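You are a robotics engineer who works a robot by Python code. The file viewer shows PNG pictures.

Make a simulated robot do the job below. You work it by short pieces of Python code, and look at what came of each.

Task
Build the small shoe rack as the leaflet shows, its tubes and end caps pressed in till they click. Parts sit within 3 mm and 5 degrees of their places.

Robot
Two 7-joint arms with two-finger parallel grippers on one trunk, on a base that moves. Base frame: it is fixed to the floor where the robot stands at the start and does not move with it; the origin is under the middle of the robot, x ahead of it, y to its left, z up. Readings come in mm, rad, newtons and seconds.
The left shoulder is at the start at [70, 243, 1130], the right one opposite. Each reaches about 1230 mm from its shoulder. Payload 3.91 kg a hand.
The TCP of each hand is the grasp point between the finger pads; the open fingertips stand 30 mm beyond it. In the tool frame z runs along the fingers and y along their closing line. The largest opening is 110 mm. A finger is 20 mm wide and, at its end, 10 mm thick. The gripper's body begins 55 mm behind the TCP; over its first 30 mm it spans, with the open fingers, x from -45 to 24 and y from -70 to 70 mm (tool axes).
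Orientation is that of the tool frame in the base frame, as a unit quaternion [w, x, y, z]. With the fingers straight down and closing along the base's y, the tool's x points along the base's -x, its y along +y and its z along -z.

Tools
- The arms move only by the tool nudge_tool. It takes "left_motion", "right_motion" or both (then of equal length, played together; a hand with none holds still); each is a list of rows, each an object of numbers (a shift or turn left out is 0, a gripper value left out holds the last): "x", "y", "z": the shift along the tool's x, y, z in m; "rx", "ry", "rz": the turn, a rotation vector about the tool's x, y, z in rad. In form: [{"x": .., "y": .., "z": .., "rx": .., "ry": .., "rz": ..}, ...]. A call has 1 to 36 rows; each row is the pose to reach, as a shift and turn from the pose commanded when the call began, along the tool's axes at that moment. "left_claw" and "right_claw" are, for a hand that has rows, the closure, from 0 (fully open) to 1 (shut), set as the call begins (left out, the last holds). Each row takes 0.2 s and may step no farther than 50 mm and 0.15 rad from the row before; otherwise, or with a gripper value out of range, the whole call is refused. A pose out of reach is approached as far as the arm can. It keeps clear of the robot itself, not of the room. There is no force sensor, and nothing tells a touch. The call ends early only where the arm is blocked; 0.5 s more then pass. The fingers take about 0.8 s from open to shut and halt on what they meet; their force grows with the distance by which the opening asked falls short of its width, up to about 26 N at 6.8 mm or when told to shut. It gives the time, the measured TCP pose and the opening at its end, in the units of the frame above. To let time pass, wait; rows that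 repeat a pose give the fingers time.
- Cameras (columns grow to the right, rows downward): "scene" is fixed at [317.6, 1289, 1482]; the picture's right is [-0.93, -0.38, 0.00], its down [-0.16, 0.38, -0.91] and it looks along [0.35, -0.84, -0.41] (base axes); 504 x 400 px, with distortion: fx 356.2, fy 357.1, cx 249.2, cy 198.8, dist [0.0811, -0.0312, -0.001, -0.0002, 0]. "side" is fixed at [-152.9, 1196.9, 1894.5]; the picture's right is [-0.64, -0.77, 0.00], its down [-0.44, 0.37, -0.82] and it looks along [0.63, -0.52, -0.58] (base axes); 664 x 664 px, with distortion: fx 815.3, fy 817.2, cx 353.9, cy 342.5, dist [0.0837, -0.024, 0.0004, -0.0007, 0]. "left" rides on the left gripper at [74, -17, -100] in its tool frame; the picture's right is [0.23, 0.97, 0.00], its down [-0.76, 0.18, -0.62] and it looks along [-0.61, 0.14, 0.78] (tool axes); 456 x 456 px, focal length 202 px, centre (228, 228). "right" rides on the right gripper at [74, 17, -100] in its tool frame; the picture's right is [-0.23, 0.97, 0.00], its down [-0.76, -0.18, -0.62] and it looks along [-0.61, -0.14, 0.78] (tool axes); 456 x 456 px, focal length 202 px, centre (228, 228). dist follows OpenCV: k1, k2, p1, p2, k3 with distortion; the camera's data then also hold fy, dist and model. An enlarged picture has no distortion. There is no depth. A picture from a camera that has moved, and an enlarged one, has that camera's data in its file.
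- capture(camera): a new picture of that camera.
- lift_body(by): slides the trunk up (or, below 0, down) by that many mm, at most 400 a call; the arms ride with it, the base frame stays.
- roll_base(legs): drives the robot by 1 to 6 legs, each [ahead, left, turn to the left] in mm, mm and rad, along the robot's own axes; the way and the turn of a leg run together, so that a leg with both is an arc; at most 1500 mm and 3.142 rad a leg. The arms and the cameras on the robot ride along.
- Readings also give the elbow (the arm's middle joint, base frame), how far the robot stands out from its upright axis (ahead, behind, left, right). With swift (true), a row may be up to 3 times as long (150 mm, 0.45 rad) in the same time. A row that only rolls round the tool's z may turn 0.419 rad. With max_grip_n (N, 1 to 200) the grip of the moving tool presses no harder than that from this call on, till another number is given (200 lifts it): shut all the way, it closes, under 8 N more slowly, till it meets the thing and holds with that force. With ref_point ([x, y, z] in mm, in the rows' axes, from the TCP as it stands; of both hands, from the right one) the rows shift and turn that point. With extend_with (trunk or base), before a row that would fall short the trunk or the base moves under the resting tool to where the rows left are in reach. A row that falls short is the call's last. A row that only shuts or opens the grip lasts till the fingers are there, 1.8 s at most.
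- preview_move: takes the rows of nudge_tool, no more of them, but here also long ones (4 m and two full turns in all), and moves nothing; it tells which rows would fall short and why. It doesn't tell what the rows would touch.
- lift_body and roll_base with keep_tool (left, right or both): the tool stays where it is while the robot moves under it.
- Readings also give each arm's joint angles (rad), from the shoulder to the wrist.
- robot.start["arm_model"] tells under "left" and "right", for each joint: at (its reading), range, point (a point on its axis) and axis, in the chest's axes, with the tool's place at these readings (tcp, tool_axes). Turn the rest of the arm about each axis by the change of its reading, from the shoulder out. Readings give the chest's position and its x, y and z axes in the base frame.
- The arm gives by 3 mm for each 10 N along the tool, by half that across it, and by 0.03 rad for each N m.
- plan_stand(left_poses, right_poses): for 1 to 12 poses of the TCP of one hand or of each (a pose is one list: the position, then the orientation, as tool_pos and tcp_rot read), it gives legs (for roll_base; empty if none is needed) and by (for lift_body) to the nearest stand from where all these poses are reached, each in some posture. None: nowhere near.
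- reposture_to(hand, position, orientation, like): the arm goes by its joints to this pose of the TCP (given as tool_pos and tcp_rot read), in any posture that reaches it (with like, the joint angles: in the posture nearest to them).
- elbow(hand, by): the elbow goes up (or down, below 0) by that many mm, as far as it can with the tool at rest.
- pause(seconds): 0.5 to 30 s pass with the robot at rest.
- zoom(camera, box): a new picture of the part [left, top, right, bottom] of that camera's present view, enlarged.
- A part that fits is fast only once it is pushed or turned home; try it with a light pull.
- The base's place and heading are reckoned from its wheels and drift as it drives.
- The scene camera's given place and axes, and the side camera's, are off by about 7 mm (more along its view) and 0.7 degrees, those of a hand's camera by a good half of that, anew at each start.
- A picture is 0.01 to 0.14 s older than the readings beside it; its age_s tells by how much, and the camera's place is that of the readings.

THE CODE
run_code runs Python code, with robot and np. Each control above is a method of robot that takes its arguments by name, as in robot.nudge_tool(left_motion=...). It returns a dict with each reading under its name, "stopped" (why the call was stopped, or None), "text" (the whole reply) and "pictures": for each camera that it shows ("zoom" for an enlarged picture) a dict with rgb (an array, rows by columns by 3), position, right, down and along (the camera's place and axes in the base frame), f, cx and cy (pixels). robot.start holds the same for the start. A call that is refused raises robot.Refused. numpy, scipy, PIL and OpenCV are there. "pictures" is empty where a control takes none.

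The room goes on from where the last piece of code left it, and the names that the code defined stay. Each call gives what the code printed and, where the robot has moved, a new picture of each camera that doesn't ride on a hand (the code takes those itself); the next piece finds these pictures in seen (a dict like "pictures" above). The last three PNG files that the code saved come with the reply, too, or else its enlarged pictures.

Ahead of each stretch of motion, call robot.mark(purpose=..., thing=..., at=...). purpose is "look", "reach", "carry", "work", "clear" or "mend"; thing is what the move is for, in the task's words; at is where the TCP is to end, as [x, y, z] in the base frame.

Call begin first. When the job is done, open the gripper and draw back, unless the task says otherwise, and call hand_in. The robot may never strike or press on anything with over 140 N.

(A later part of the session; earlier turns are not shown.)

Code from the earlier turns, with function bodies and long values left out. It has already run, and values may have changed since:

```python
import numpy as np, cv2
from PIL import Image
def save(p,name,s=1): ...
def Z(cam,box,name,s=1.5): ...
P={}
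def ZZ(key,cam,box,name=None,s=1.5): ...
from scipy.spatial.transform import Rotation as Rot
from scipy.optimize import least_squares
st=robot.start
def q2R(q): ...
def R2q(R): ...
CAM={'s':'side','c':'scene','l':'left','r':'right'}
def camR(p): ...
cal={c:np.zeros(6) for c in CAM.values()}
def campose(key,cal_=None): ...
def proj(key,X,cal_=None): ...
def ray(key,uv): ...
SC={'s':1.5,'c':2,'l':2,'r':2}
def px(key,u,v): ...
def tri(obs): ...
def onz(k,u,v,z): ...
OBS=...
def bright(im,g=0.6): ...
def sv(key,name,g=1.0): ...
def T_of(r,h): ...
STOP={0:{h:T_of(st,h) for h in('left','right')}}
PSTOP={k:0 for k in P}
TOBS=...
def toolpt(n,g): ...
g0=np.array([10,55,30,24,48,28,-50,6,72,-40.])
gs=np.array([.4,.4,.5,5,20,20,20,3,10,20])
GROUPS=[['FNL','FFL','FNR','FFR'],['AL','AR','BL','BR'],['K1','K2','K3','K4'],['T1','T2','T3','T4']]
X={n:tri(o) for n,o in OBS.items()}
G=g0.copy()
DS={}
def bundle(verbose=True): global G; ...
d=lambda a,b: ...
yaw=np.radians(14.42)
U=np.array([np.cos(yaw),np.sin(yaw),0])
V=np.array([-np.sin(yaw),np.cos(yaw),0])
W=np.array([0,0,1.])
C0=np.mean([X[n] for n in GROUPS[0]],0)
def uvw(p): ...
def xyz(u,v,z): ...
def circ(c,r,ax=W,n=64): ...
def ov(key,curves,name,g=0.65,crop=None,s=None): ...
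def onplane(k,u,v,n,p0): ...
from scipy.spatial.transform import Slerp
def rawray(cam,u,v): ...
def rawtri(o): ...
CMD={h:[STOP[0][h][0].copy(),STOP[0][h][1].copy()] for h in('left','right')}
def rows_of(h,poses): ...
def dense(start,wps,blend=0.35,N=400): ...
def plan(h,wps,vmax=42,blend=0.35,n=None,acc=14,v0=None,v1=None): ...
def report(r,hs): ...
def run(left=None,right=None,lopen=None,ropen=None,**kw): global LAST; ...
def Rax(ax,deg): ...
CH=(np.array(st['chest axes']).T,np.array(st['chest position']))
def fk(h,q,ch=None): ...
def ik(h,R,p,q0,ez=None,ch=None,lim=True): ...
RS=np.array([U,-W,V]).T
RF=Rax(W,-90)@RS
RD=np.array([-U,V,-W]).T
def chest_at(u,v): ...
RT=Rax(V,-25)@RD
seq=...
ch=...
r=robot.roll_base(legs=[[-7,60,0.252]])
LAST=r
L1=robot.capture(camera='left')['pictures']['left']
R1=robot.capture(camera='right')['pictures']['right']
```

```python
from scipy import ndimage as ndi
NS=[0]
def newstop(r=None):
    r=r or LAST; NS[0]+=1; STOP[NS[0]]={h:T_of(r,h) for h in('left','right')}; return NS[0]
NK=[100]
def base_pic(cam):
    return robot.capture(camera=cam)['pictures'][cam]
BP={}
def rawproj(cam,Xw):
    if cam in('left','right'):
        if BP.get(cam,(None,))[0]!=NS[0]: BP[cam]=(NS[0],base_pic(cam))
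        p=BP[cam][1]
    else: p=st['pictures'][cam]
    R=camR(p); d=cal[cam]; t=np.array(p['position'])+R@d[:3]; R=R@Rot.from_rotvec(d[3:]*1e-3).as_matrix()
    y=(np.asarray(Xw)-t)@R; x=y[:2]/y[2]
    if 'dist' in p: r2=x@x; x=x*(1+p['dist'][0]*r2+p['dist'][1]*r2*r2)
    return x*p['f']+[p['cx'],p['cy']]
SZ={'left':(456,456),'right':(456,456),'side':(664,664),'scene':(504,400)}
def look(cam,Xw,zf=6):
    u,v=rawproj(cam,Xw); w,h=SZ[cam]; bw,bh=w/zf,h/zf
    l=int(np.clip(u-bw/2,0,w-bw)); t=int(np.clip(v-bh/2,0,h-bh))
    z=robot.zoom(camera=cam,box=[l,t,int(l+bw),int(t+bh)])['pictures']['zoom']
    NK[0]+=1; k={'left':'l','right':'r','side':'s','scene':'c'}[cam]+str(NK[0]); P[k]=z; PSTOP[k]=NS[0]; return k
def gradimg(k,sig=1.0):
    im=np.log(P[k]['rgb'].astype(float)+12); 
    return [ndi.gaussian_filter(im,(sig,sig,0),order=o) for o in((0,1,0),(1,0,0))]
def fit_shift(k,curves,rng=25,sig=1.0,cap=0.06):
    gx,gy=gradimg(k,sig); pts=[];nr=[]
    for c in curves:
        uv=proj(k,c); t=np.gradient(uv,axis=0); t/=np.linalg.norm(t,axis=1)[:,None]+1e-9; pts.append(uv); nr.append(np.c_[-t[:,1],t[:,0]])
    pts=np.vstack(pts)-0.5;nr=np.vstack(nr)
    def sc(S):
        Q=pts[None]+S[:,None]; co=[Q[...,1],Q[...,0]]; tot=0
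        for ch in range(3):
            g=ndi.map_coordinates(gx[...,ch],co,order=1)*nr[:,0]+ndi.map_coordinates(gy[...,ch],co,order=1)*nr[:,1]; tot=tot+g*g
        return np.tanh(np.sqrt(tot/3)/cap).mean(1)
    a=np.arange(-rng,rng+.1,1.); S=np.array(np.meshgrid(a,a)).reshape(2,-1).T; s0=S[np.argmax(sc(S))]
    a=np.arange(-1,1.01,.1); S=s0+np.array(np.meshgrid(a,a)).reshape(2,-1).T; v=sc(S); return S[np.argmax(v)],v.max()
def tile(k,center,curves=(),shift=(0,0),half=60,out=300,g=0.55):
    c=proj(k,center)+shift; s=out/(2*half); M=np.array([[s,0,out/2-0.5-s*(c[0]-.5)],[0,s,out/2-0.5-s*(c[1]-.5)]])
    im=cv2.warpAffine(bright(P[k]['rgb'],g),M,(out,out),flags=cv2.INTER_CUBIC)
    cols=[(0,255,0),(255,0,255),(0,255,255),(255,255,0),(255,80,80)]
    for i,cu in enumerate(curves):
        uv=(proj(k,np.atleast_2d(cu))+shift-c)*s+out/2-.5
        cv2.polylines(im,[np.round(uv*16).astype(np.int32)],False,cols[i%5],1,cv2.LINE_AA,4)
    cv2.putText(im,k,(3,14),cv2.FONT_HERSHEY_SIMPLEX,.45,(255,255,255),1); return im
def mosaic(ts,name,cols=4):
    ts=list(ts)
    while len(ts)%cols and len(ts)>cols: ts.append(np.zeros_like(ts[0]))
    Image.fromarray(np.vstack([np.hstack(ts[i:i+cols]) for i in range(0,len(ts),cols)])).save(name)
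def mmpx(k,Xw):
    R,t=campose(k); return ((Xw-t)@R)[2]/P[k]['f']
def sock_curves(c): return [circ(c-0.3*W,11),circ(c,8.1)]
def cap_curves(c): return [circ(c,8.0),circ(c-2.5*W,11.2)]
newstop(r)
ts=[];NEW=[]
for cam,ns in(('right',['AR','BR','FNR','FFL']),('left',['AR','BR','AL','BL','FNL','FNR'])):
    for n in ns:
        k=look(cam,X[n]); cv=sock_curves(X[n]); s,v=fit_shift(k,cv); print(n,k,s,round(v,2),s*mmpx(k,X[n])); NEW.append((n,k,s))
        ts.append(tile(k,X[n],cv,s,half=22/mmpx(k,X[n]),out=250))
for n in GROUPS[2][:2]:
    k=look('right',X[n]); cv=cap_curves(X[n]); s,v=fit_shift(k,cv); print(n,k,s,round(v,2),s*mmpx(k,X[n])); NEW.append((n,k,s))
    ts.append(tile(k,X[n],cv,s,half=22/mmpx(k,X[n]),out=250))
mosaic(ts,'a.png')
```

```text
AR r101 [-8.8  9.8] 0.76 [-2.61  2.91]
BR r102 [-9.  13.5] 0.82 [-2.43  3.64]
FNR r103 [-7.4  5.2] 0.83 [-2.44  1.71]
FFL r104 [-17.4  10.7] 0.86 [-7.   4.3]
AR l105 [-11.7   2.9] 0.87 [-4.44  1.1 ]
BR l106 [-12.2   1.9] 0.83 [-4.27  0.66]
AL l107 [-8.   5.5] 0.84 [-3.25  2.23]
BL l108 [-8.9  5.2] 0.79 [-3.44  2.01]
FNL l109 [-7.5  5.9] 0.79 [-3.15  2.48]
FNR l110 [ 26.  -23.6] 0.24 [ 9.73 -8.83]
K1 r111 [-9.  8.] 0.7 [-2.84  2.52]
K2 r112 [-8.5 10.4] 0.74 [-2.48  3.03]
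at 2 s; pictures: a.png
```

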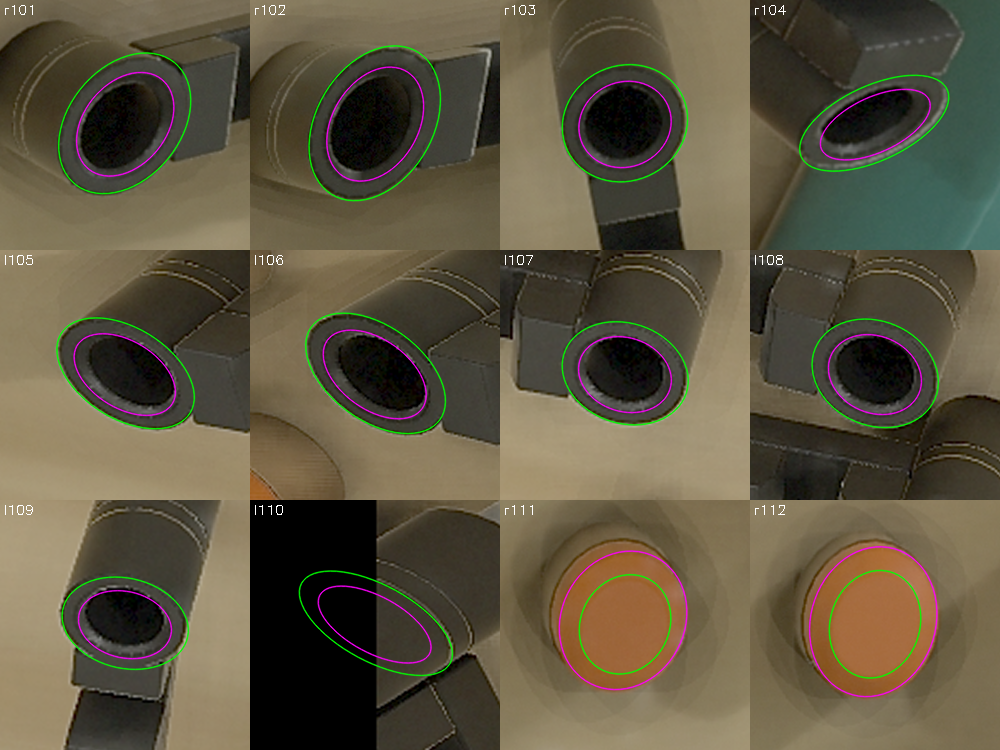

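```python
def addobs(n,k,s,Xw=None):
    uv=(proj(k,X[n] if Xw is None else Xw)+s)*SC[k[0]]; OBS.setdefault(n,[]).append((k,uv[0],uv[1]))
for n,k,s in NEW:
    if k!='l110': addobs(n,k,s)
# refine the hand-picked socket and cap observations
for n in GROUPS[0]+GROUPS[1]+GROUPS[2]:
    o2=[]
    for k,u,v in OBS[n]:
        if PSTOP[k]==0:
            s,val=fit_shift(k,sock_curves(X[n]) if n[0]!='K' else cap_curves(X[n]),rng=3); uv=(proj(k,X[n])+s)*SC[k[0]]
            if np.abs(uv-[u,v]).max()<4: u,v=uv
            else: print('keep',n,k,uv-[u,v])
        o2.append((k,u,v))
    OBS[n]=o2
ts=[];TK=[]
for h in('left','right'):
    R,t=STOP[1][h]
    for cam in('side','scene'):
        k=look(cam,t); TK.append((h,k))
        for nm in('c--','c+-','m-','m+'):
            Y=t+R@toolpt(nm,G); ts.append(tile(k,Y,half=25,out=250)); 
            im=ts[-1]; cv2.drawMarker(im,(125,125),(0,255,0),cv2.MARKER_CROSS,9); cv2.putText(im,nm,(3,30),0,.45,(255,255,255))
mosaic(ts,'a.png'); print(TK)
```

```text
keep FNL s2 [-0.73  6.56]
keep FNR s5 [4.45 1.86]
keep FFR r2 [2.33 4.34]
keep BL l2 [-1.    4.54]
keep BR c3 [ 0.97 -4.64]
keep K1 l1 [-8.94  4.49]
keep K2 l1 [-6.37  3.83]
keep K4 l1 [-6.5   2.09]
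[('left', 's113'), ('left', 'c114'), ('right', 's115'), ('right', 'c116')]
at 2 s; pictures: a.png
```

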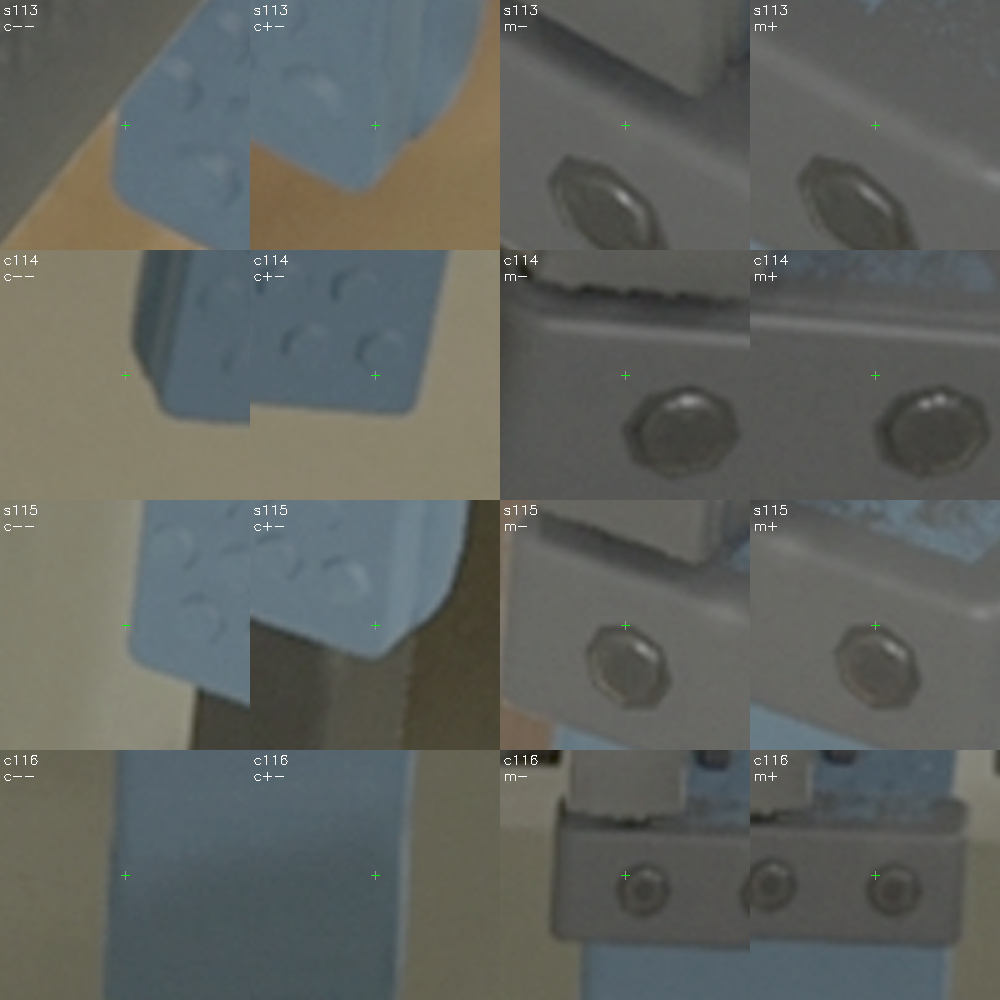

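```python
def addtool(h,nm,k,off,scale=5):
    R,t=STOP[PSTOP[k]][h]; uv=(proj(k,t+R@toolpt(nm,G))+np.array(off)/scale)*SC[k[0]]; TOBS.append((h,nm,k,uv[0],uv[1]))
for h,k,L in[('left','s113',{'c--':(-15,67),'c+-':(-15,71),'m-':(-19,83),'m+':(-20,83)}),('left','c114',{'c--':(43,44),'c+-':(39,41),'m-':(60,57),'m+':(60,57)}),
             ('right','s115',{'c--':(3,35),'c+-':(1,35),'m-':(3,42),'m+':(2,42)}),('right','c116',{'m-':(18,15),'m+':(19,15)})]:
    for nm,off in L.items(): addtool(h,nm,k,off)
E0=np.zeros(3)
def bundle(verbose=True,showall=True):
    global G,E0
    names=list(OBS); cams=list(cal)
    for n in names:
        if n not in X: X[n]=tri(OBS[n])
    used=set()
    for n in names:
        for k,u,v in OBS[n]:
            if k[0] in 'lr': used.add((PSTOP[k],CAM[k[0]]))
    for h,n,k,u,v in TOBS: used.add((PSTOP[k],h))
    used=sorted(used)
    x0=np.concatenate([cal[c] for c in cams]+[G]+[X[n] for n in names]+[DS.get(s,np.zeros(6)) for s in used]+[E0])
    def unpack(x):
        c={cm:x[6*i:6*i+6] for i,cm in enumerate(cams)}; g=x[24:34]
        Xs={n:x[34+3*i:37+3*i] for i,n in enumerate(names)}; o=34+3*len(names)
        ds={s:x[o+6*i:o+6*i+6] for i,s in enumerate(used)}
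        return c,g,Xs,ds,x[-3:]
    keys={k for n in names for k,u,v in OBS[n]}|{t[2] for t in TOBS}
    R0={k:camR(P[k]) for k in keys}; t0={k:np.array(P[k]['position']) for k in keys}
    def res(x,rep=False):
        c,g,Xs,ds,e0=unpack(x); r=[]; cp={}
        dR={s:cv2.Rodrigues(d[3:]*1e-3)[0] for s,d in ds.items()}; cR={cm:cv2.Rodrigues(c[cm][3:]*1e-3)[0] for cm in cams}
        ER=cv2.Rodrigues(np.array([0,0,e0[2]*1e-3]))[0]; Et=np.r_[e0[:2],0]
        def mv(s,Y):
            t=STOP[s[0]][s[1]][1]; Y=t+ds[s][:3]+dR[s]@(Y-t)
            return ER@Y+Et if s[0]==0 else Y
        def pr(k,Y):
            if k not in cp:
                cm=CAM[k[0]]; R=R0[k]@cR[cm]; t=t0[k]+R0[k]@c[cm][:3]
                if k[0] in 'lr':
                    s=(PSTOP[k],cm); R=dR[s]@R; t=mv(s,t)
                    if s[0]==0: R=ER@R
                cp[k]=(R,t)
            R,t=cp[k]; p=P[k]; y=(Y-t)@R
            return np.array([p['f']*y[0]/y[2]+p['cx'],p['f']*y[1]/y[2]+p['cy']]),y[2]/p['f']
        for n in names:
            for k,u,v in OBS[n]:
                uv,s=pr(k,Xs[n]); e=uv-px(k,u,v); r+=list(e/0.8)
                if rep and np.abs(e).max()>1.5: print(n,k,e,e*s)
        for h,n,k,u,v in TOBS:
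            s_=(PSTOP[k],h); R,t=STOP[s_[0]][h]
            uv,s=pr(k,mv(s_,t+R@toolpt(n,g))); e=uv-px(k,u,v); r+=list(e/(1.5 if n[0]=='c' else 0.8))
            if rep and np.abs(e).max()>2: print(h,n,k,e,e*s)
        for cm in cams:
            r+=list(c[cm]/(np.array([7,7,9,9,9,9]) if cm in('side','scene') else np.array([3,3,4,5,5,5])))
        r+=list((g-g0)/gs)+list(e0/10)
        for s in used: r+=list(ds[s]/np.array([.4,.4,.4,1.5,1.5,1.5]))
        for gr in GROUPS:
            z=np.array([Xs[n][2] for n in gr]); r+=list((z-z.mean())/0.2)
        return np.array(r)
    s=least_squares(res,x0,loss='soft_l1',f_scale=2,max_nfev=30)
    c,g,Xs,ds,E0=unpack(s.x); cal.update(c); G=g; X.update(Xs); DS.update(ds)
    if verbose:
        res(s.x,True); print('cost',s.cost,len(s.fun)-len(s.x),'E0',E0)
        C=np.linalg.inv(s.jac.T@s.jac); sd=np.sqrt(np.diag(C))
        for i,cm in enumerate(cams): print(cm,cal[cm],sd[6*i:6*i+6])
        print('G',G)
        if showall:
            for i,n in enumerate(names): print(n,uvw(X[n]),sd[34+3*i:37+3*i])
        for s_ in used: print(s_,DS[s_])
bundle()
```

```text
BR l1 [ 1.6  -0.07] [ 0.68 -0.03]
K1 l1 [-1.87  0.67] [-0.88  0.32]
left c++ l4 [-2.14 -0.38] [-0.29 -0.05]
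cost 55.43295511875826 184 E0 [ 1.54 -1.9  -1.29]
side [-0.93  0.09  2.32 -1.76 -0.27  1.14] [1.23 1.29 1.48 0.96 1.04 1.06]
scene [ -4.12  -5.96   5.77  -5.38 -14.6   -8.14] [1.11 0.88 1.2  0.76 1.14 1.23]
left [ 0.23 -1.27 -3.52  0.06 -3.67 -4.49] [0.11 0.37 0.57 1.38 0.92 0.69]
right [-0.9  -1.42  0.99 -8.14  3.9  -4.85] [0.12 0.37 0.55 1.45 1.   0.78]
G [  9.72  55.94  30.01  23.45  45.94  25.19 -64.32   5.5   71.28 -48.92]
FNL [-117.93  202.24  879.18] [0.64 0.54 0.78]
FFL [121.71 201.99 879.02] [0.97 0.73 0.81]
FNR [-119.45 -207.27  879.14] [0.64 0.53 0.77]
FFR [ 120.19 -208.13  879.16] [0.93 0.74 0.8 ]
AL [-184.11  198.17  848.88] [0.63 0.52 0.75]
AR [-183.82  -42.24  848.79] [0.62 0.48 0.73]
BL [-220.52  183.11  848.83] [0.59 0.5  0.75]
BR [-240.66  -56.57  848.63] [0.58 0.47 0.73]
K1 [-191.4  -165.25  836.03] [0.63 0.5  0.75]
K2 [-239.33 -165.63  836.03] [0.61 0.5  0.76]
K3 [-191.78 -110.45  836.16] [0.65 0.53 0.75]
K4 [-239.44 -110.47  836.11] [0.62 0.53 0.77]
T1 [153.14 140.25 978.05] [1.02 0.76 0.96]
T2 [153.13  60.17 978.07] [1.02 0.8  0.95]
T3 [153.19 -19.47 978.05] [1.   0.8  0.95]
T4 [153.16 -99.62 978.04] [1.03 0.87 0.95]
(0, 'left') [ 0.08 -0.12  0.01  0.74 -1.02  0.27]
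(0, 'right') [-0.08  0.12  0.31  0.68 -0.43 -0.02]
(1, 'left') [ 0.26  0.32 -0.14 -0.95  1.64  0.64]
(1, 'right') [-0.29 -0.3  -0.17 -0.23 -0.34  2.75]
at 2 s; pictures: none, as the robot has not moved
```

```python
def reframe():
    global C0,yaw,U,V,RS,RF,RD,RT
    a=X['FFL']-X['FNL']+X['FFR']-X['FNR']; b=X['FNL']-X['FNR']+X['FFL']-X['FFR']
    yaw=(np.arctan2(a[1],a[0])*240**2+np.arctan2(-b[0],b[1])*410**2)/(240**2+410**2)
    U=np.array([np.cos(yaw),np.sin(yaw),0]);V=np.array([-np.sin(yaw),np.cos(yaw),0])
    C0=np.mean([X[n] for n in GROUPS[0]],0);C0[2]=0
    RS=np.array([U,-W,V]).T; RF=Rax(W,-90)@RS; RD=np.array([-U,V,-W]).T; RT=Rax(V,-25)@RD
reframe(); print(np.degrees(yaw),C0)
for n in X: print(n,uvw(X[n]))
def rod_curves(e,ax,r=5.5,L=19):
    # end circle, and the bare end's outline is added per picture
    return [circ(e,r,ax)]
def cyl_edges(k,a,b,r,n=20):
    R,t=campose(k); ax=(b-a)/np.linalg.norm(b-a); w=t-a; w=w-ax*(w@ax); D=np.linalg.norm(w); w/=D; s=np.cross(ax,w)
    c=r/D; out=[]
    for sg in(1,-1):
        o=r*(c*w+sg*np.sqrt(1-c*c)*s); out.append(a+o+np.linspace(0,1,n)[:,None]*(b-a))
    return out
ends={'UNL':(-256.6,-280.8,859.5),'UNR':(-256.2,-468.5,859.5),'UFL':(173,-281,859.5),'UFR':(173,-468.5,859.5),'DNL':(-256.7,-251,827),'DNR':(-256,-438.4,827)}
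ts=[];RO={}
for n,e in ends.items():
    E=xyz(*e); sg=1 if n[1]=='N' else -1
    for cam in (('side','scene','right') if n[1]=='N' else ('side','scene')):
        k=look(cam,E); cv=[circ(E+sg*.5*U,5.5,U)]+cyl_edges(k,E+sg*U,E+sg*18*U,5.5); s,v=fit_shift(k,cv,rng=6); RO.setdefault(n,[]).append((k,*((proj(k,E)+s)*SC[k[0]])))
        ts.append(tile(k,E+sg*8*U,cv,s,half=22/mmpx(k,E),out=250))
    print(n,uvw(tri(RO[n])))
mosaic(ts,'a.png')
```

```text
14.228498729508477 [742.08 576.81   0.  ]
FNL [-119.75  204.63  879.18]
FFL [119.89 205.19 879.02]
FNR [-119.89 -204.88  879.14]
FFR [ 119.75 -204.94  879.16]
AL [-185.91  200.34  848.88]
AR [-184.81  -40.06  848.79]
BL [-222.27  185.16  848.83]
BR [-241.61  -54.59  848.63]
K1 [-191.98 -163.1   836.03]
K2 [-239.91 -163.64  836.03]
K3 [-192.55 -108.3   836.16]
K4 [-240.21 -108.48  836.11]
T1 [151.53 143.56 978.05]
T2 [151.79  63.47 978.07]
T3 [152.12 -16.17 978.05]
T4 [152.35 -96.31 978.04]
UNL [-256.34 -281.04  859.15]
UNR [-255.51 -468.34  859.26]
UFL [ 172.64 -278.87  859.71]
UFR [ 173.09 -466.26  860.24]
DNL [-256.96 -251.65  827.65]
DNR [-256.17 -437.44  827.56]
at 2 s; pictures: a.png
```

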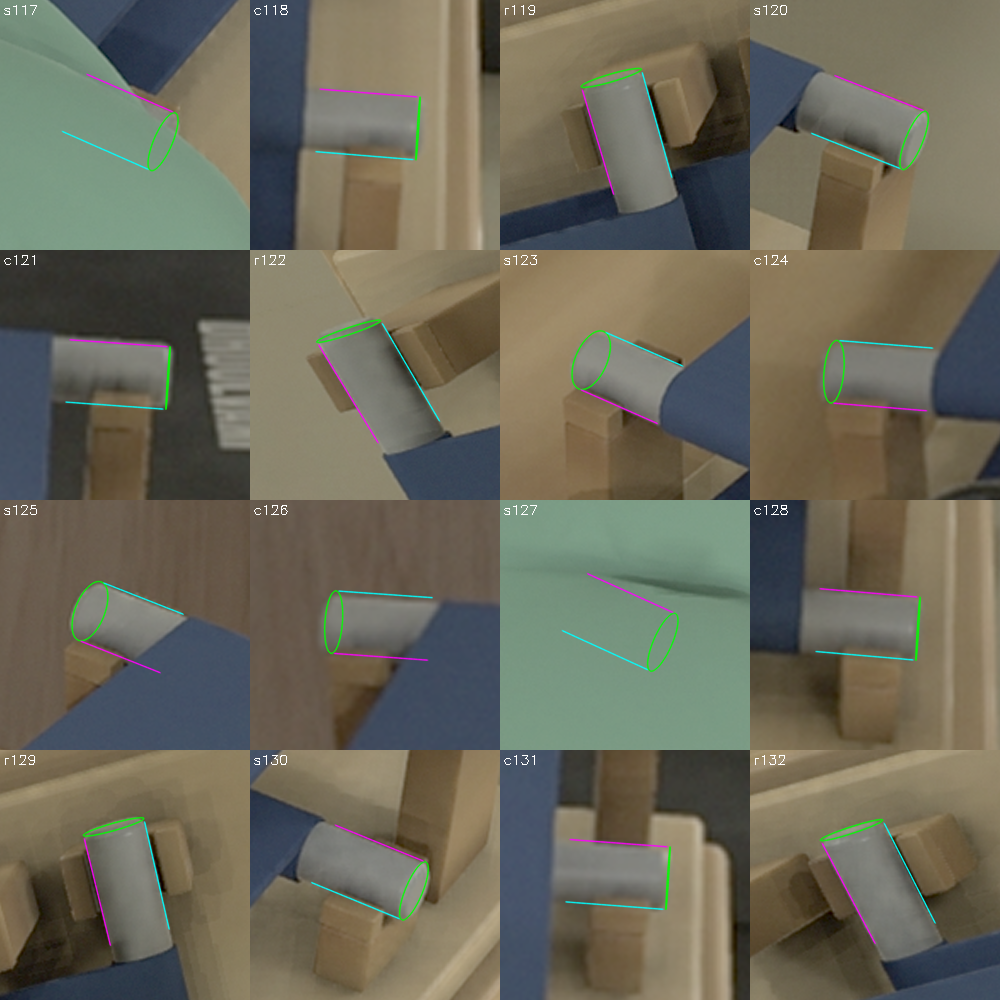

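```python
def timed(poses,vmax=42,acc=14,n=None):
    ps=np.array([p for R,p in poses]); Rs=Rot.from_matrix([R for R,p in poses])
    ds=np.maximum(np.linalg.norm(np.diff(ps,axis=0),axis=1),300*(Rs[1:]*Rs[:-1].inv()).magnitude())+1e-6
    s=np.r_[0,np.cumsum(ds)];L=s[-1]; g=np.linspace(0,L,2001); m=(g[1:]+g[:-1])/2
    v=np.minimum(vmax,np.sqrt(2*acc*np.minimum(m,L-m))); t=np.r_[0,np.cumsum(np.diff(g)/v)]
    n=n or max(1,int(np.ceil(t[-1]))); si=np.clip(np.interp(np.linspace(0,t[-1],n+1)[1:],t,g),0,L)
    Rr=Slerp(s,Rs)(si).as_matrix()
    return [(Rr[i],np.array([np.interp(si[i],s,ps[:,j]) for j in range(3)])) for i in range(n)]
def sm(t,a=0,b=1): x=np.clip((t-a)/(b-a),0,1); return x*x*(3-2*x)
def bez(pts,t):
    pts=[np.asarray(p,float) for p in pts]
    while len(pts)>1: pts=[a*(1-t)+b*t for a,b in zip(pts[:-1],pts[1:])]
    return pts[0]
def mark(purpose,thing,p): robot.mark(purpose=purpose,thing=thing,at=[float(a) for a in p])
for h in('left','right'): CMD[h]=[STOP[1][h][0].copy(),STOP[1][h][1].copy()]
CH=(np.array(LAST['chest axes']).T,np.array(LAST['chest position']))
R0,p0=CMD['right']; dR0=Rot.from_matrix(RD.T@R0).as_rotvec()
RS1=Rax(W,0.27)@RS
goal=xyz(-41.2,-530,861)
D=[]
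for t in np.linspace(0,1,100):
    R=Rax(W,0.27*t)@Rax(U,90*sm(t,0,.85))@Rax(W,-180*min(t/.9,1))@RD@Rot.from_rotvec(dR0*(1-t)).as_matrix()
    D.append((R,bez([p0,xyz(-180,-430,1120),xyz(-60,-620,1000),xyz(-41.2,-640,861),goal],t)))
ps=timed(D); print(len(ps))
q=np.array(LAST['right_joint angles'])
for i,(R,p) in enumerate(ps):
    q,e,pts=ik('right',R,p,q,1130-100*i/len(ps)); 
    if i%3==0 or i==len(ps)-1: print(uvw(p),q,round(e,1),uvw(pts[5]))
print(robot.preview_move(right_motion=rows_of('right',ps))['text'])
```

```text
30
[-223.69 -233.18 1154.68] [ 1.54  0.29 -1.12  1.84 -1.47  2.01 -1.55] 0.1 [-223.25 -232.95 1344.57]
[-203.62 -305.64 1137.05] [ 1.52  0.45 -1.12  1.9  -1.46  1.93 -1.33] 0.0 [-203.12 -316.55 1326.66]
[-174.78 -385.27 1107.55] [ 1.49  0.66 -1.15  1.94 -1.42  1.72 -1.13] 0.0 [-174.26 -428.67 1292.45]
[-146.49 -450.3  1073.93] [ 1.46  0.84 -1.21  1.93 -1.33  1.46 -0.98] 0.0 [-145.98 -534.3  1244.26]
[-120.35 -502.59 1038.01] [ 1.42  0.97 -1.28  1.88 -1.15  1.21 -0.91] 0.0 [-119.81 -626.19 1182.19]
[ -96.94 -543.35 1000.65] [ 1.38  1.04 -1.36  1.79 -0.86  1.03 -0.9 ] 0.0 [ -96.39 -699.32 1109.01]
[ -76.69 -572.46  962.56] [ 1.36  1.06 -1.47  1.69 -0.51  0.96 -0.93] 0.0 [ -76.12 -749.96 1030.1 ]
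[ -60.13 -588.14  924.87] [ 1.35  1.04 -1.58  1.59 -0.17  0.99 -0.9 ] 0.0 [ -59.53 -775.84  953.86]
[ -48.26 -586.29  890.55] [ 1.34  0.99 -1.68  1.51  0.05  1.05 -0.71] 0.0 [ -47.61 -776.18  893.91]
[ -41.98 -558.66  865.49] [ 1.33  0.94 -1.71  1.49  0.1   1.03 -0.41] 0.0 [ -41.2  -748.58  865.42]
[ -41.2 -530.   861. ] [ 1.32  0.91 -1.7   1.5   0.1   0.99 -0.41] 0.0 [ -40.32 -719.92  860.96]
every row is in reach
at 2 s; pictures: scene, side
```

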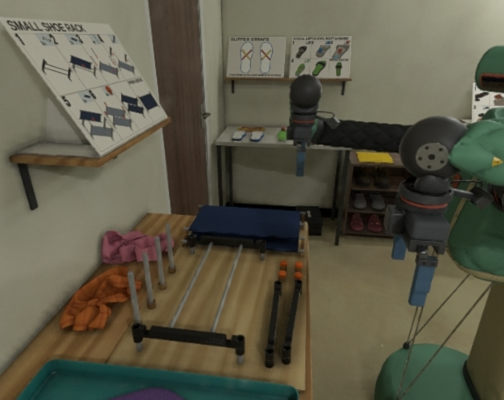

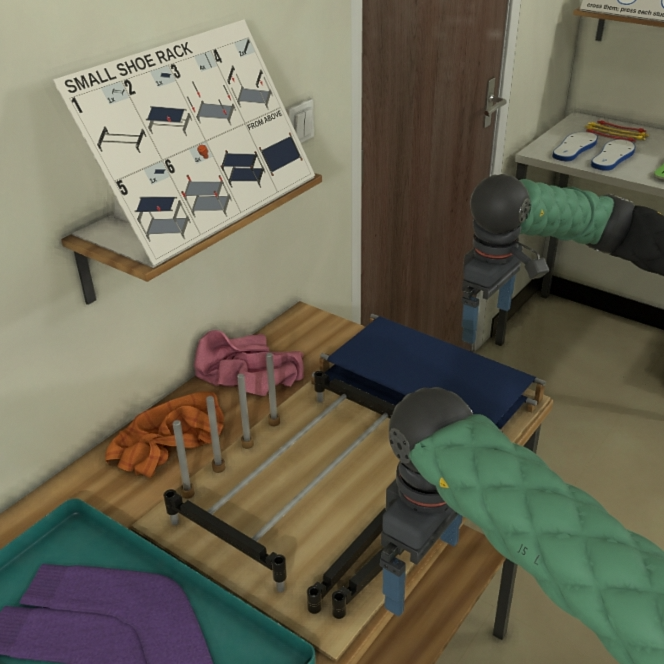

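```python
mark('reach','upper shelf panel',xyz(-41.2,-467,861))
r=run(right=ps,ropen=27); newstop()
c=base_pic('right'); save(c,'a.png',2)
k1=look('side',goal); sv(k1,'b.png',.7); k2=look('scene',goal); sv(k2,'c.png',.7)
```

```text
right uvw [ -44.31 -531.63  863.3 ] err [-3.11 -1.63  2.3 ] rot err mrad(uvw) [-1.75 -2.64  2.15] open 26.6 elbow [-484.14 -961.82  941.9 ] q [0.979, 0.897, -1.192, 1.522, -0.279, 1.005, -0.143]
t 8.9 stopped None base [-14.8, 59.0, 0.252] chest [-8.1, 60.1, 1129.1]
at 9 s; pictures: scene, side, a.png, b.png, c.png
```

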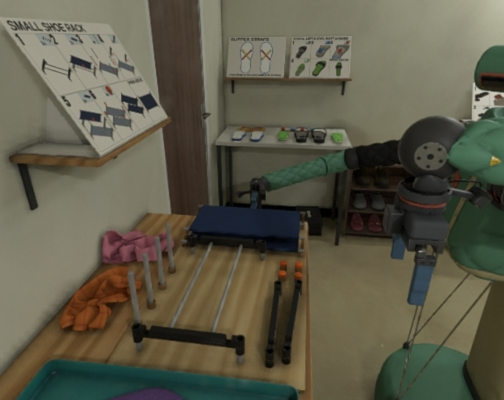

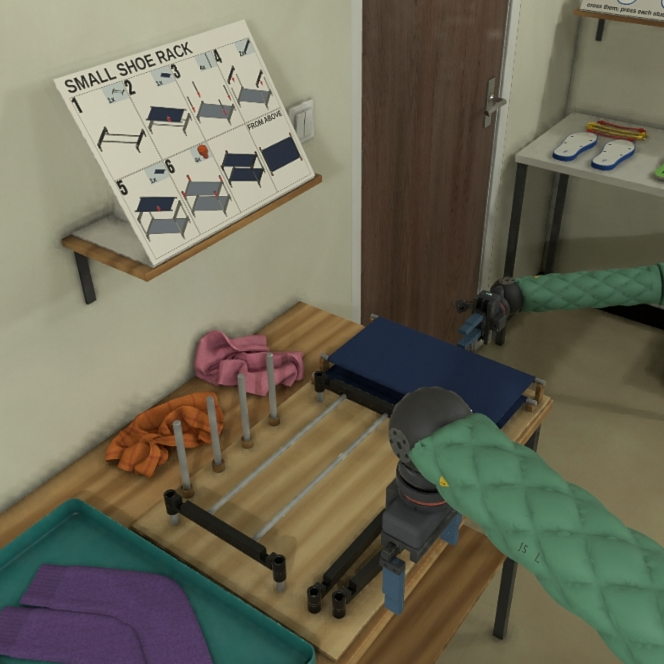

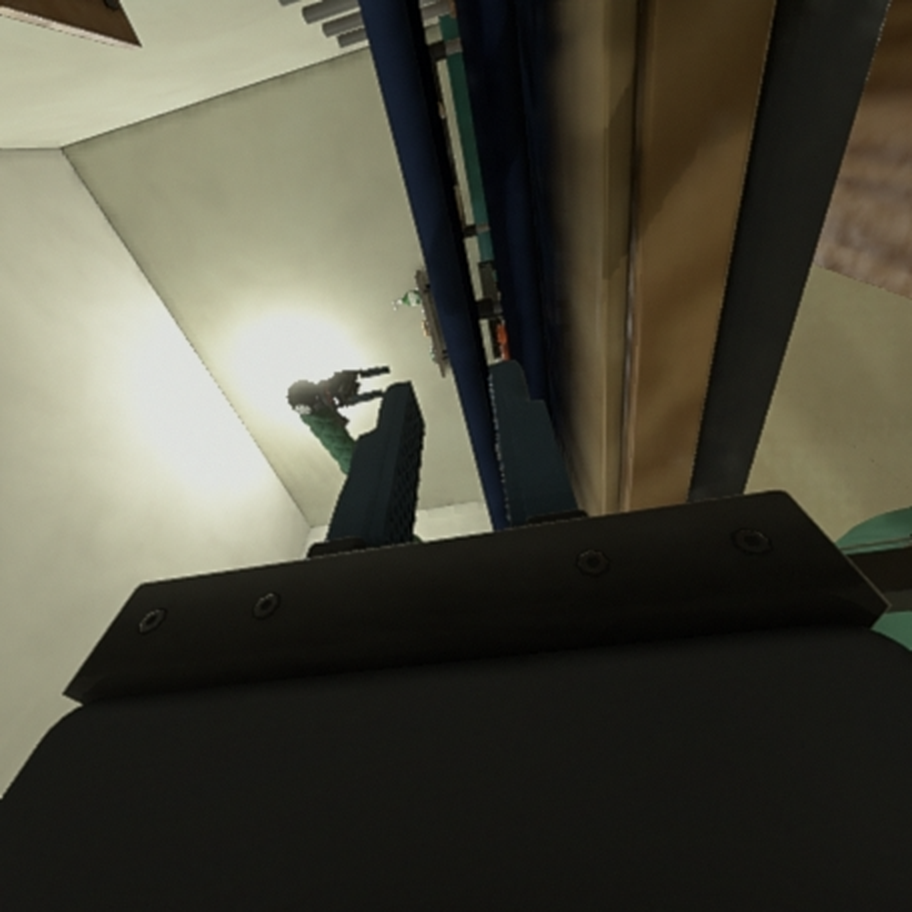

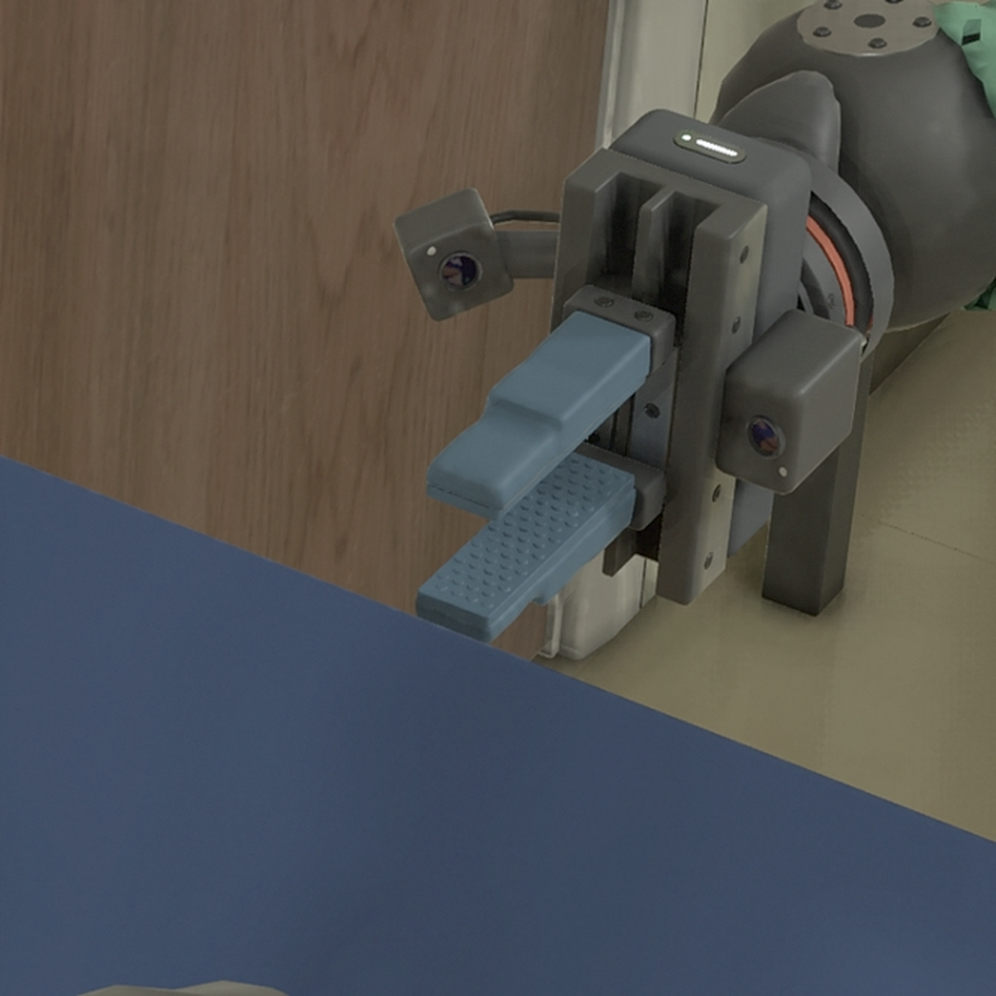

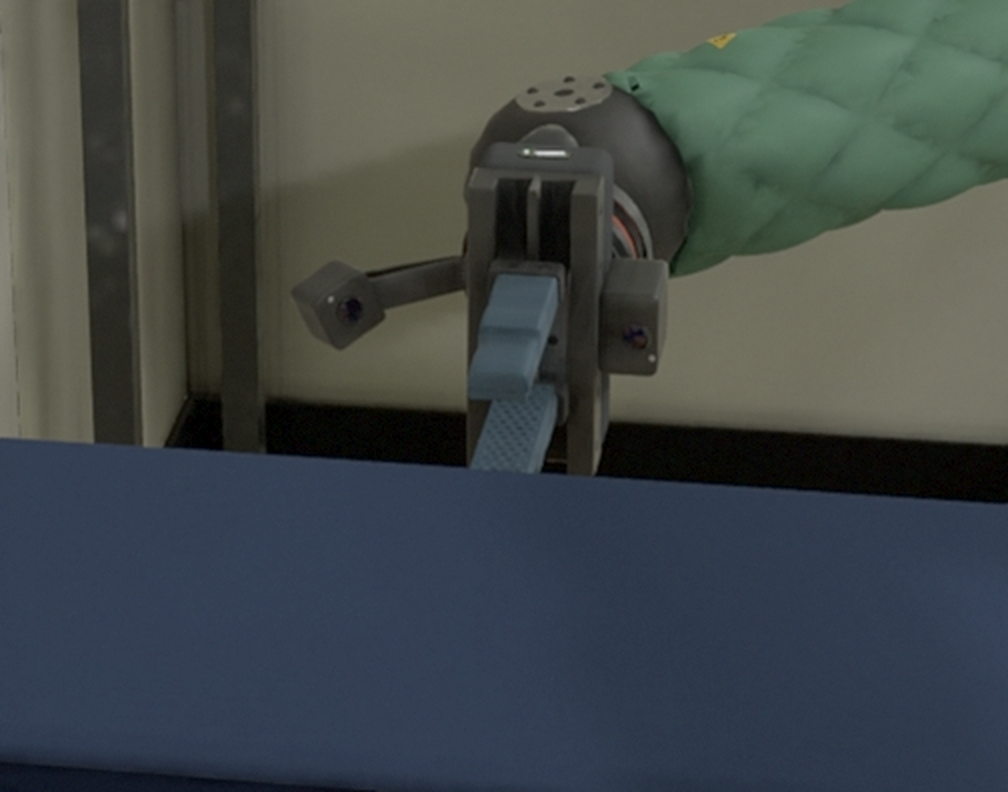

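```python
def sync(h,r=None): CMD[h]=list(T_of(r or LAST,h))
def finger_curves(h,r=None,T=None,op=None):
    r=r or LAST; R,t=T or T_of(r,h); o=(op or r[h+'_opening'])/2+0.9; cs=[]
    for sg in(1,-1):
        cs.append(np.array([t+R@[x,sg*o,z] for x,z in[(9.7,-40),(9.7,30),(-9.7,30),(-9.7,-40)]]))
    return cs
sync('right')
k3=look('right',xyz(-41,-490,850),zf=3)
cv=cyl_edges(k3,xyz(-150,-467.8,859.5),xyz(100,-466.6,859.5),5.8)+cyl_edges(k3,xyz(-150,-437,827.3),xyz(100,-436,827.3),5.8)
ov(k3,finger_curves('right')+cv,'a.png',g=.45)
Y=CMD['right'][1]
mosaic([tile(k,Y,finger_curves('right'),half=55/mmpx(k,Y),out=500) for k in(k1,k2)],'b.png')
```

```text
at 9 s; pictures: a.png, b.png
```

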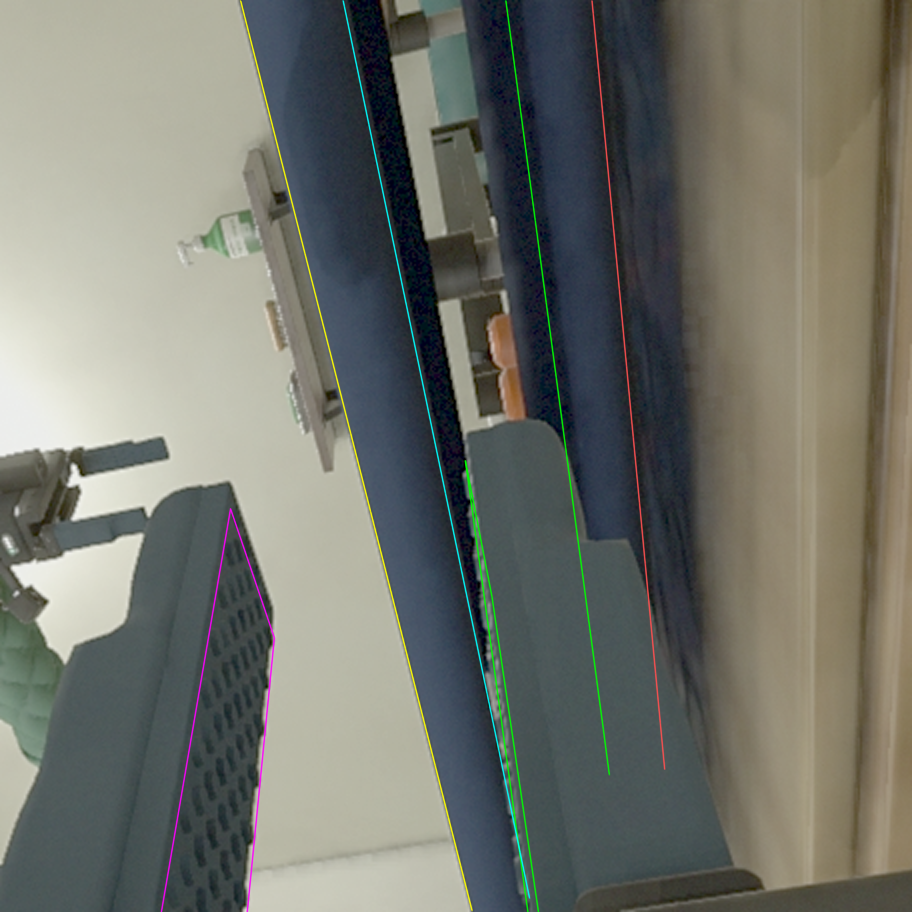

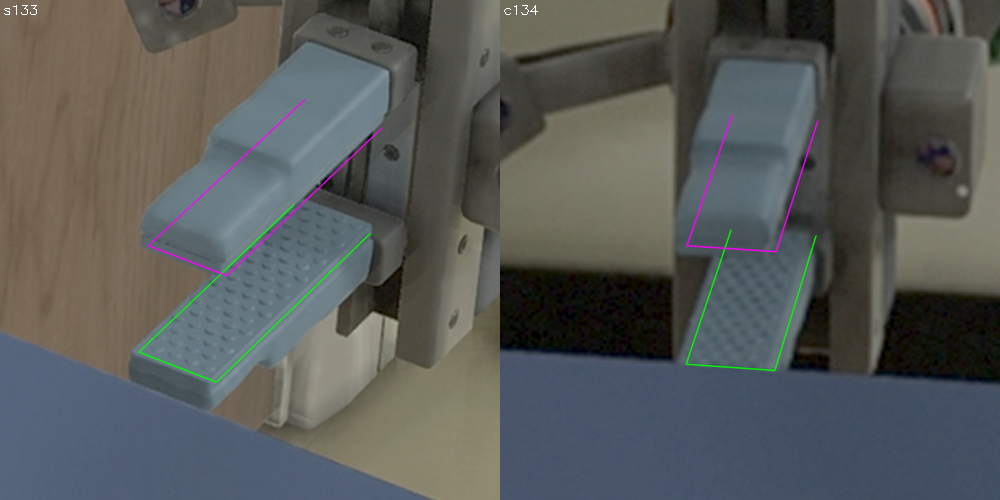

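```python
for k in ['l1','l105','r1','r101',k3]:
    R,t=STOP[PSTOP[k]][CAM[k[0]]]; print(k,(np.array(P[k]['position'])-t)@R,Rot.from_matrix(R.T@camR(P[k])).as_rotvec()*1e3)
print(r['text'])
rr=robot.capture(camera='right'); print(rr.keys(), rr['pictures']['right']['position'])
```

```text
l1 [  73.1   -17.3  -101.32] [-568.69 -450.1  1285.65]
l105 [  72.09  -15.84 -101.55] [-566.78 -449.16 1288.13]
r1 [  73.44   17.45 -100.59] [-480.41 -601.47 1721.04]
r101 [ 73.09  17.61 -98.87] [-478.78 -603.56 1723.4 ]
r135 [ 75.9   18.27 -99.05] [-477.58 -600.9  1726.01]
time: 8.9
left_tool_pos: [279.2, 735.0, 1149.4]
left_tcp_rot: [0.0, -0.124, 0.992, -0.001]
left_opening: 109.9
left_joint angles: [0.588, 2.065, -0.415, 2.178, 2.033, -1.515, 0.353]
left_elbow: [-230.0, 751.4, 1351.0]
right_tool_pos: [829.8, 50.6, 863.3]
right_tcp_rot: [-0.701, 0.702, 0.091, -0.089]
right_opening: 26.6
right_joint angles: [0.979, 0.897, -1.192, 1.522, -0.279, 1.005, -0.143]
right_elbow: [509.2, -474.5, 941.9]
right joints allow a turn about the tool's z of: [3.84, -3.316]
trunk travel left (down, up): [-575.0, 365.0]
robot x, y, heading: [-14.8, 59.0, 0.252]
stands out: [919.0, 270.0, 821.0, 736.0]
chest position: [-8.1, 60.1, 1129.1]
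chest axes: [[0.9693, 0.2457, -0.0063], [-0.2457, 0.9693, -0.0011], [0.0058, 0.0026, 1.0]]
dict_keys(['stopped', 'text', 'taken', 'pictures']) [928.3 -26.1 845.4]
at 9 s; pictures: none, as the robot has not moved
```

```python
MR={'left':Rot.from_rotvec(np.array([-567.7,-449.6,1286.9])*1e-3).as_matrix(),'right':Rot.from_rotvec(np.array([-478.9,-602.0,1723.5])*1e-3).as_matrix()}
MT={'left':np.array([74,-17,-100.]),'right':np.array([74,17,-100.])}
def T_cam(p,h):
    R=camR(p)@MR[h].T; return R,np.array(p['position'])-R@MT[h]
READ={s:dict(STOP[s]) for s in STOP}
for s,h,k in[(0,'left','l1'),(0,'right','r1'),(1,'left','l105'),(1,'right','r101'),(2,'right',k3)]: STOP[s][h]=T_cam(P[k],h)
def newstop(r=None):
    r=r or LAST; NS[0]+=1; s=NS[0]; READ[s]={h:T_of(r,h) for h in('left','right')}; STOP[s]={}
    for h in('left','right'):
        BP[h]=(s,base_pic(h)); STOP[s][h]=T_cam(BP[h][1],h)
    return s
def cur(h): return STOP[NS[0]][h]
bundle()
print(uvw(cur('right')[1]))
T=cur('right')
mosaic([tile(k,Y,finger_curves('right',T=T),half=55/mmpx(k,Y),out=500) for k in(k1,k2)],'b.png')
```

```text
AR l1 [ 1.53 -0.61] [ 0.7  -0.28]
BR l1 [ 1.57 -0.16] [ 0.67 -0.07]
K1 l1 [-1.92  0.64] [-0.9  0.3]
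left c++ l4 [-2.07 -0.51] [-0.28 -0.07]
cost 51.54847458253025 184 E0 [ 0.76  0.15 -2.63]
side [-4.52 -0.72  5.01 -2.35  1.64  0.82] [1.2  1.3  1.46 0.96 1.01 1.03]
scene [ -5.5   -6.42   6.92  -5.8  -13.9   -8.81] [1.07 0.89 1.18 0.76 1.1  1.22]
left [-0.35  0.37 -3.46  0.89 -2.79 -4.91] [0.11 0.37 0.56 1.37 0.92 0.69]
right [-0.16 -0.51  1.41 -6.91  4.64 -6.35] [0.12 0.37 0.55 1.45 0.98 0.77]
G [  9.68  55.75  30.05  23.11  45.84  25.14 -63.95   5.48  71.39 -48.85]
FNL [-119.1   204.98  880.1 ] [0.63 0.52 0.79]
FFL [119.72 205.53 880.01] [0.94 0.7  0.81]
FNR [-119.48 -203.88  880.01] [0.64 0.5  0.77]
FFR [ 119.37 -203.95  879.97] [0.92 0.71 0.81]
AL [-185.21  200.75  850.03] [0.62 0.5  0.76]
AR [-184.29  -39.1   849.92] [0.61 0.46 0.74]
BL [-221.47  185.62  849.97] [0.58 0.47 0.75]
BR [-241.    -53.58  849.78] [0.58 0.45 0.74]
K1 [-191.48 -162.12  836.95] [0.63 0.48 0.76]
K2 [-239.34 -162.66  836.94] [0.6  0.48 0.76]
K3 [-192.01 -107.41  837.08] [0.64 0.51 0.76]
K4 [-239.55 -107.55  837.04] [0.62 0.51 0.78]
T1 [151.75 143.59 978.24] [1.   0.74 0.96]
T2 [151.94  63.66 978.26] [1.   0.78 0.96]
T3 [152.19 -15.82 978.23] [0.99 0.78 0.96]
T4 [152.36 -95.82 978.22] [1.02 0.85 0.96]
(0, 'left') [-0.1  -0.08 -0.48 -0.42 -0.64 -0.32]
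(0, 'right') [ 0.1   0.08  0.18  0.51 -0.81 -0.62]
(1, 'left') [ 0.17  0.14 -0.39  0.13  1.54  0.71]
(1, 'right') [-0.22 -0.14  0.85  0.12  0.52  1.31]
[ -42.22 -530.53  862.1 ]
at 9 s; pictures: b.png
```

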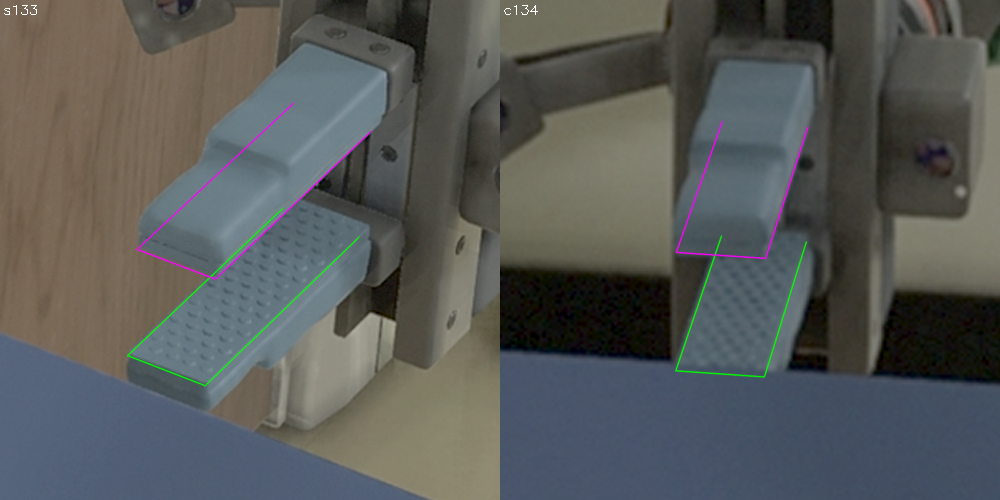

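```python
def sync(h): CMD[h]=[a.copy() for a in cur(h)]
def line(h,R,p,n=None,vmax=42,acc=14):
    R0,p0=CMD[h]; return timed([(R0,p0),(R,p)],vmax,acc,n)
def hold(h,n=1): return [(CMD[h][0].copy(),CMD[h][1].copy())]*n
def report(r,hs):
    newstop(r)
    for h in hs:
        R,p=cur(h); print(h,'uvw',uvw(p),'read',uvw(r[h+'_tool_pos']),'err',uvw(p)-uvw(CMD[h][1]),'rot err',np.array([U,V,W])@Rot.from_matrix(R@CMD[h][0].T).as_rotvec()*1e3,'open',r[h+'_opening'],'elbow',uvw(r[h+'_elbow']).round(),'q',r[h+'_joint angles'])
    print('t',r['time'],'stop#',NS[0],'stopped',r['stopped'],'chest',r['chest position'])
sync('right')
grip=xyz(-41.3,-466.5,861)
mark('reach','upper shelf panel',grip)
r=run(right=line('right',RS1,grip,vmax=25,acc=10))
r=run(right=hold('right'),ropen=0)
k=look('right',grip,zf=3); sv(k,'a.png',.45)
k1=look('side',grip); sv(k1,'b.png',.7)
```

```text
right uvw [ -43.57 -467.67  860.08] read [ -43.19 -467.43  859.8 ] err [-2.27 -1.17 -0.92] rot err [-1.92 -0.37  1.47] open 26.6 elbow [-456. -937.  925.] q [0.993, 0.834, -1.218, 1.55, -0.302, 0.915, -0.129]
t 10.5 stop# 3 stopped None chest [-8.1, 60.5, 1129.2]
right uvw [ -41.74 -468.    860.5 ] read [ -42.98 -467.38  859.8 ] err [-0.44 -1.5  -0.5 ] rot err [6.35 2.2  3.02] open 11.9 elbow [-457. -934.  925.] q [0.988, 0.831, -1.213, 1.548, -0.295, 0.918, -0.133]
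t 11.3 stop# 4 stopped None chest [-8.1, 60.5, 1129.2]
at 11 s; pictures: scene, side, a.png, b.png
```

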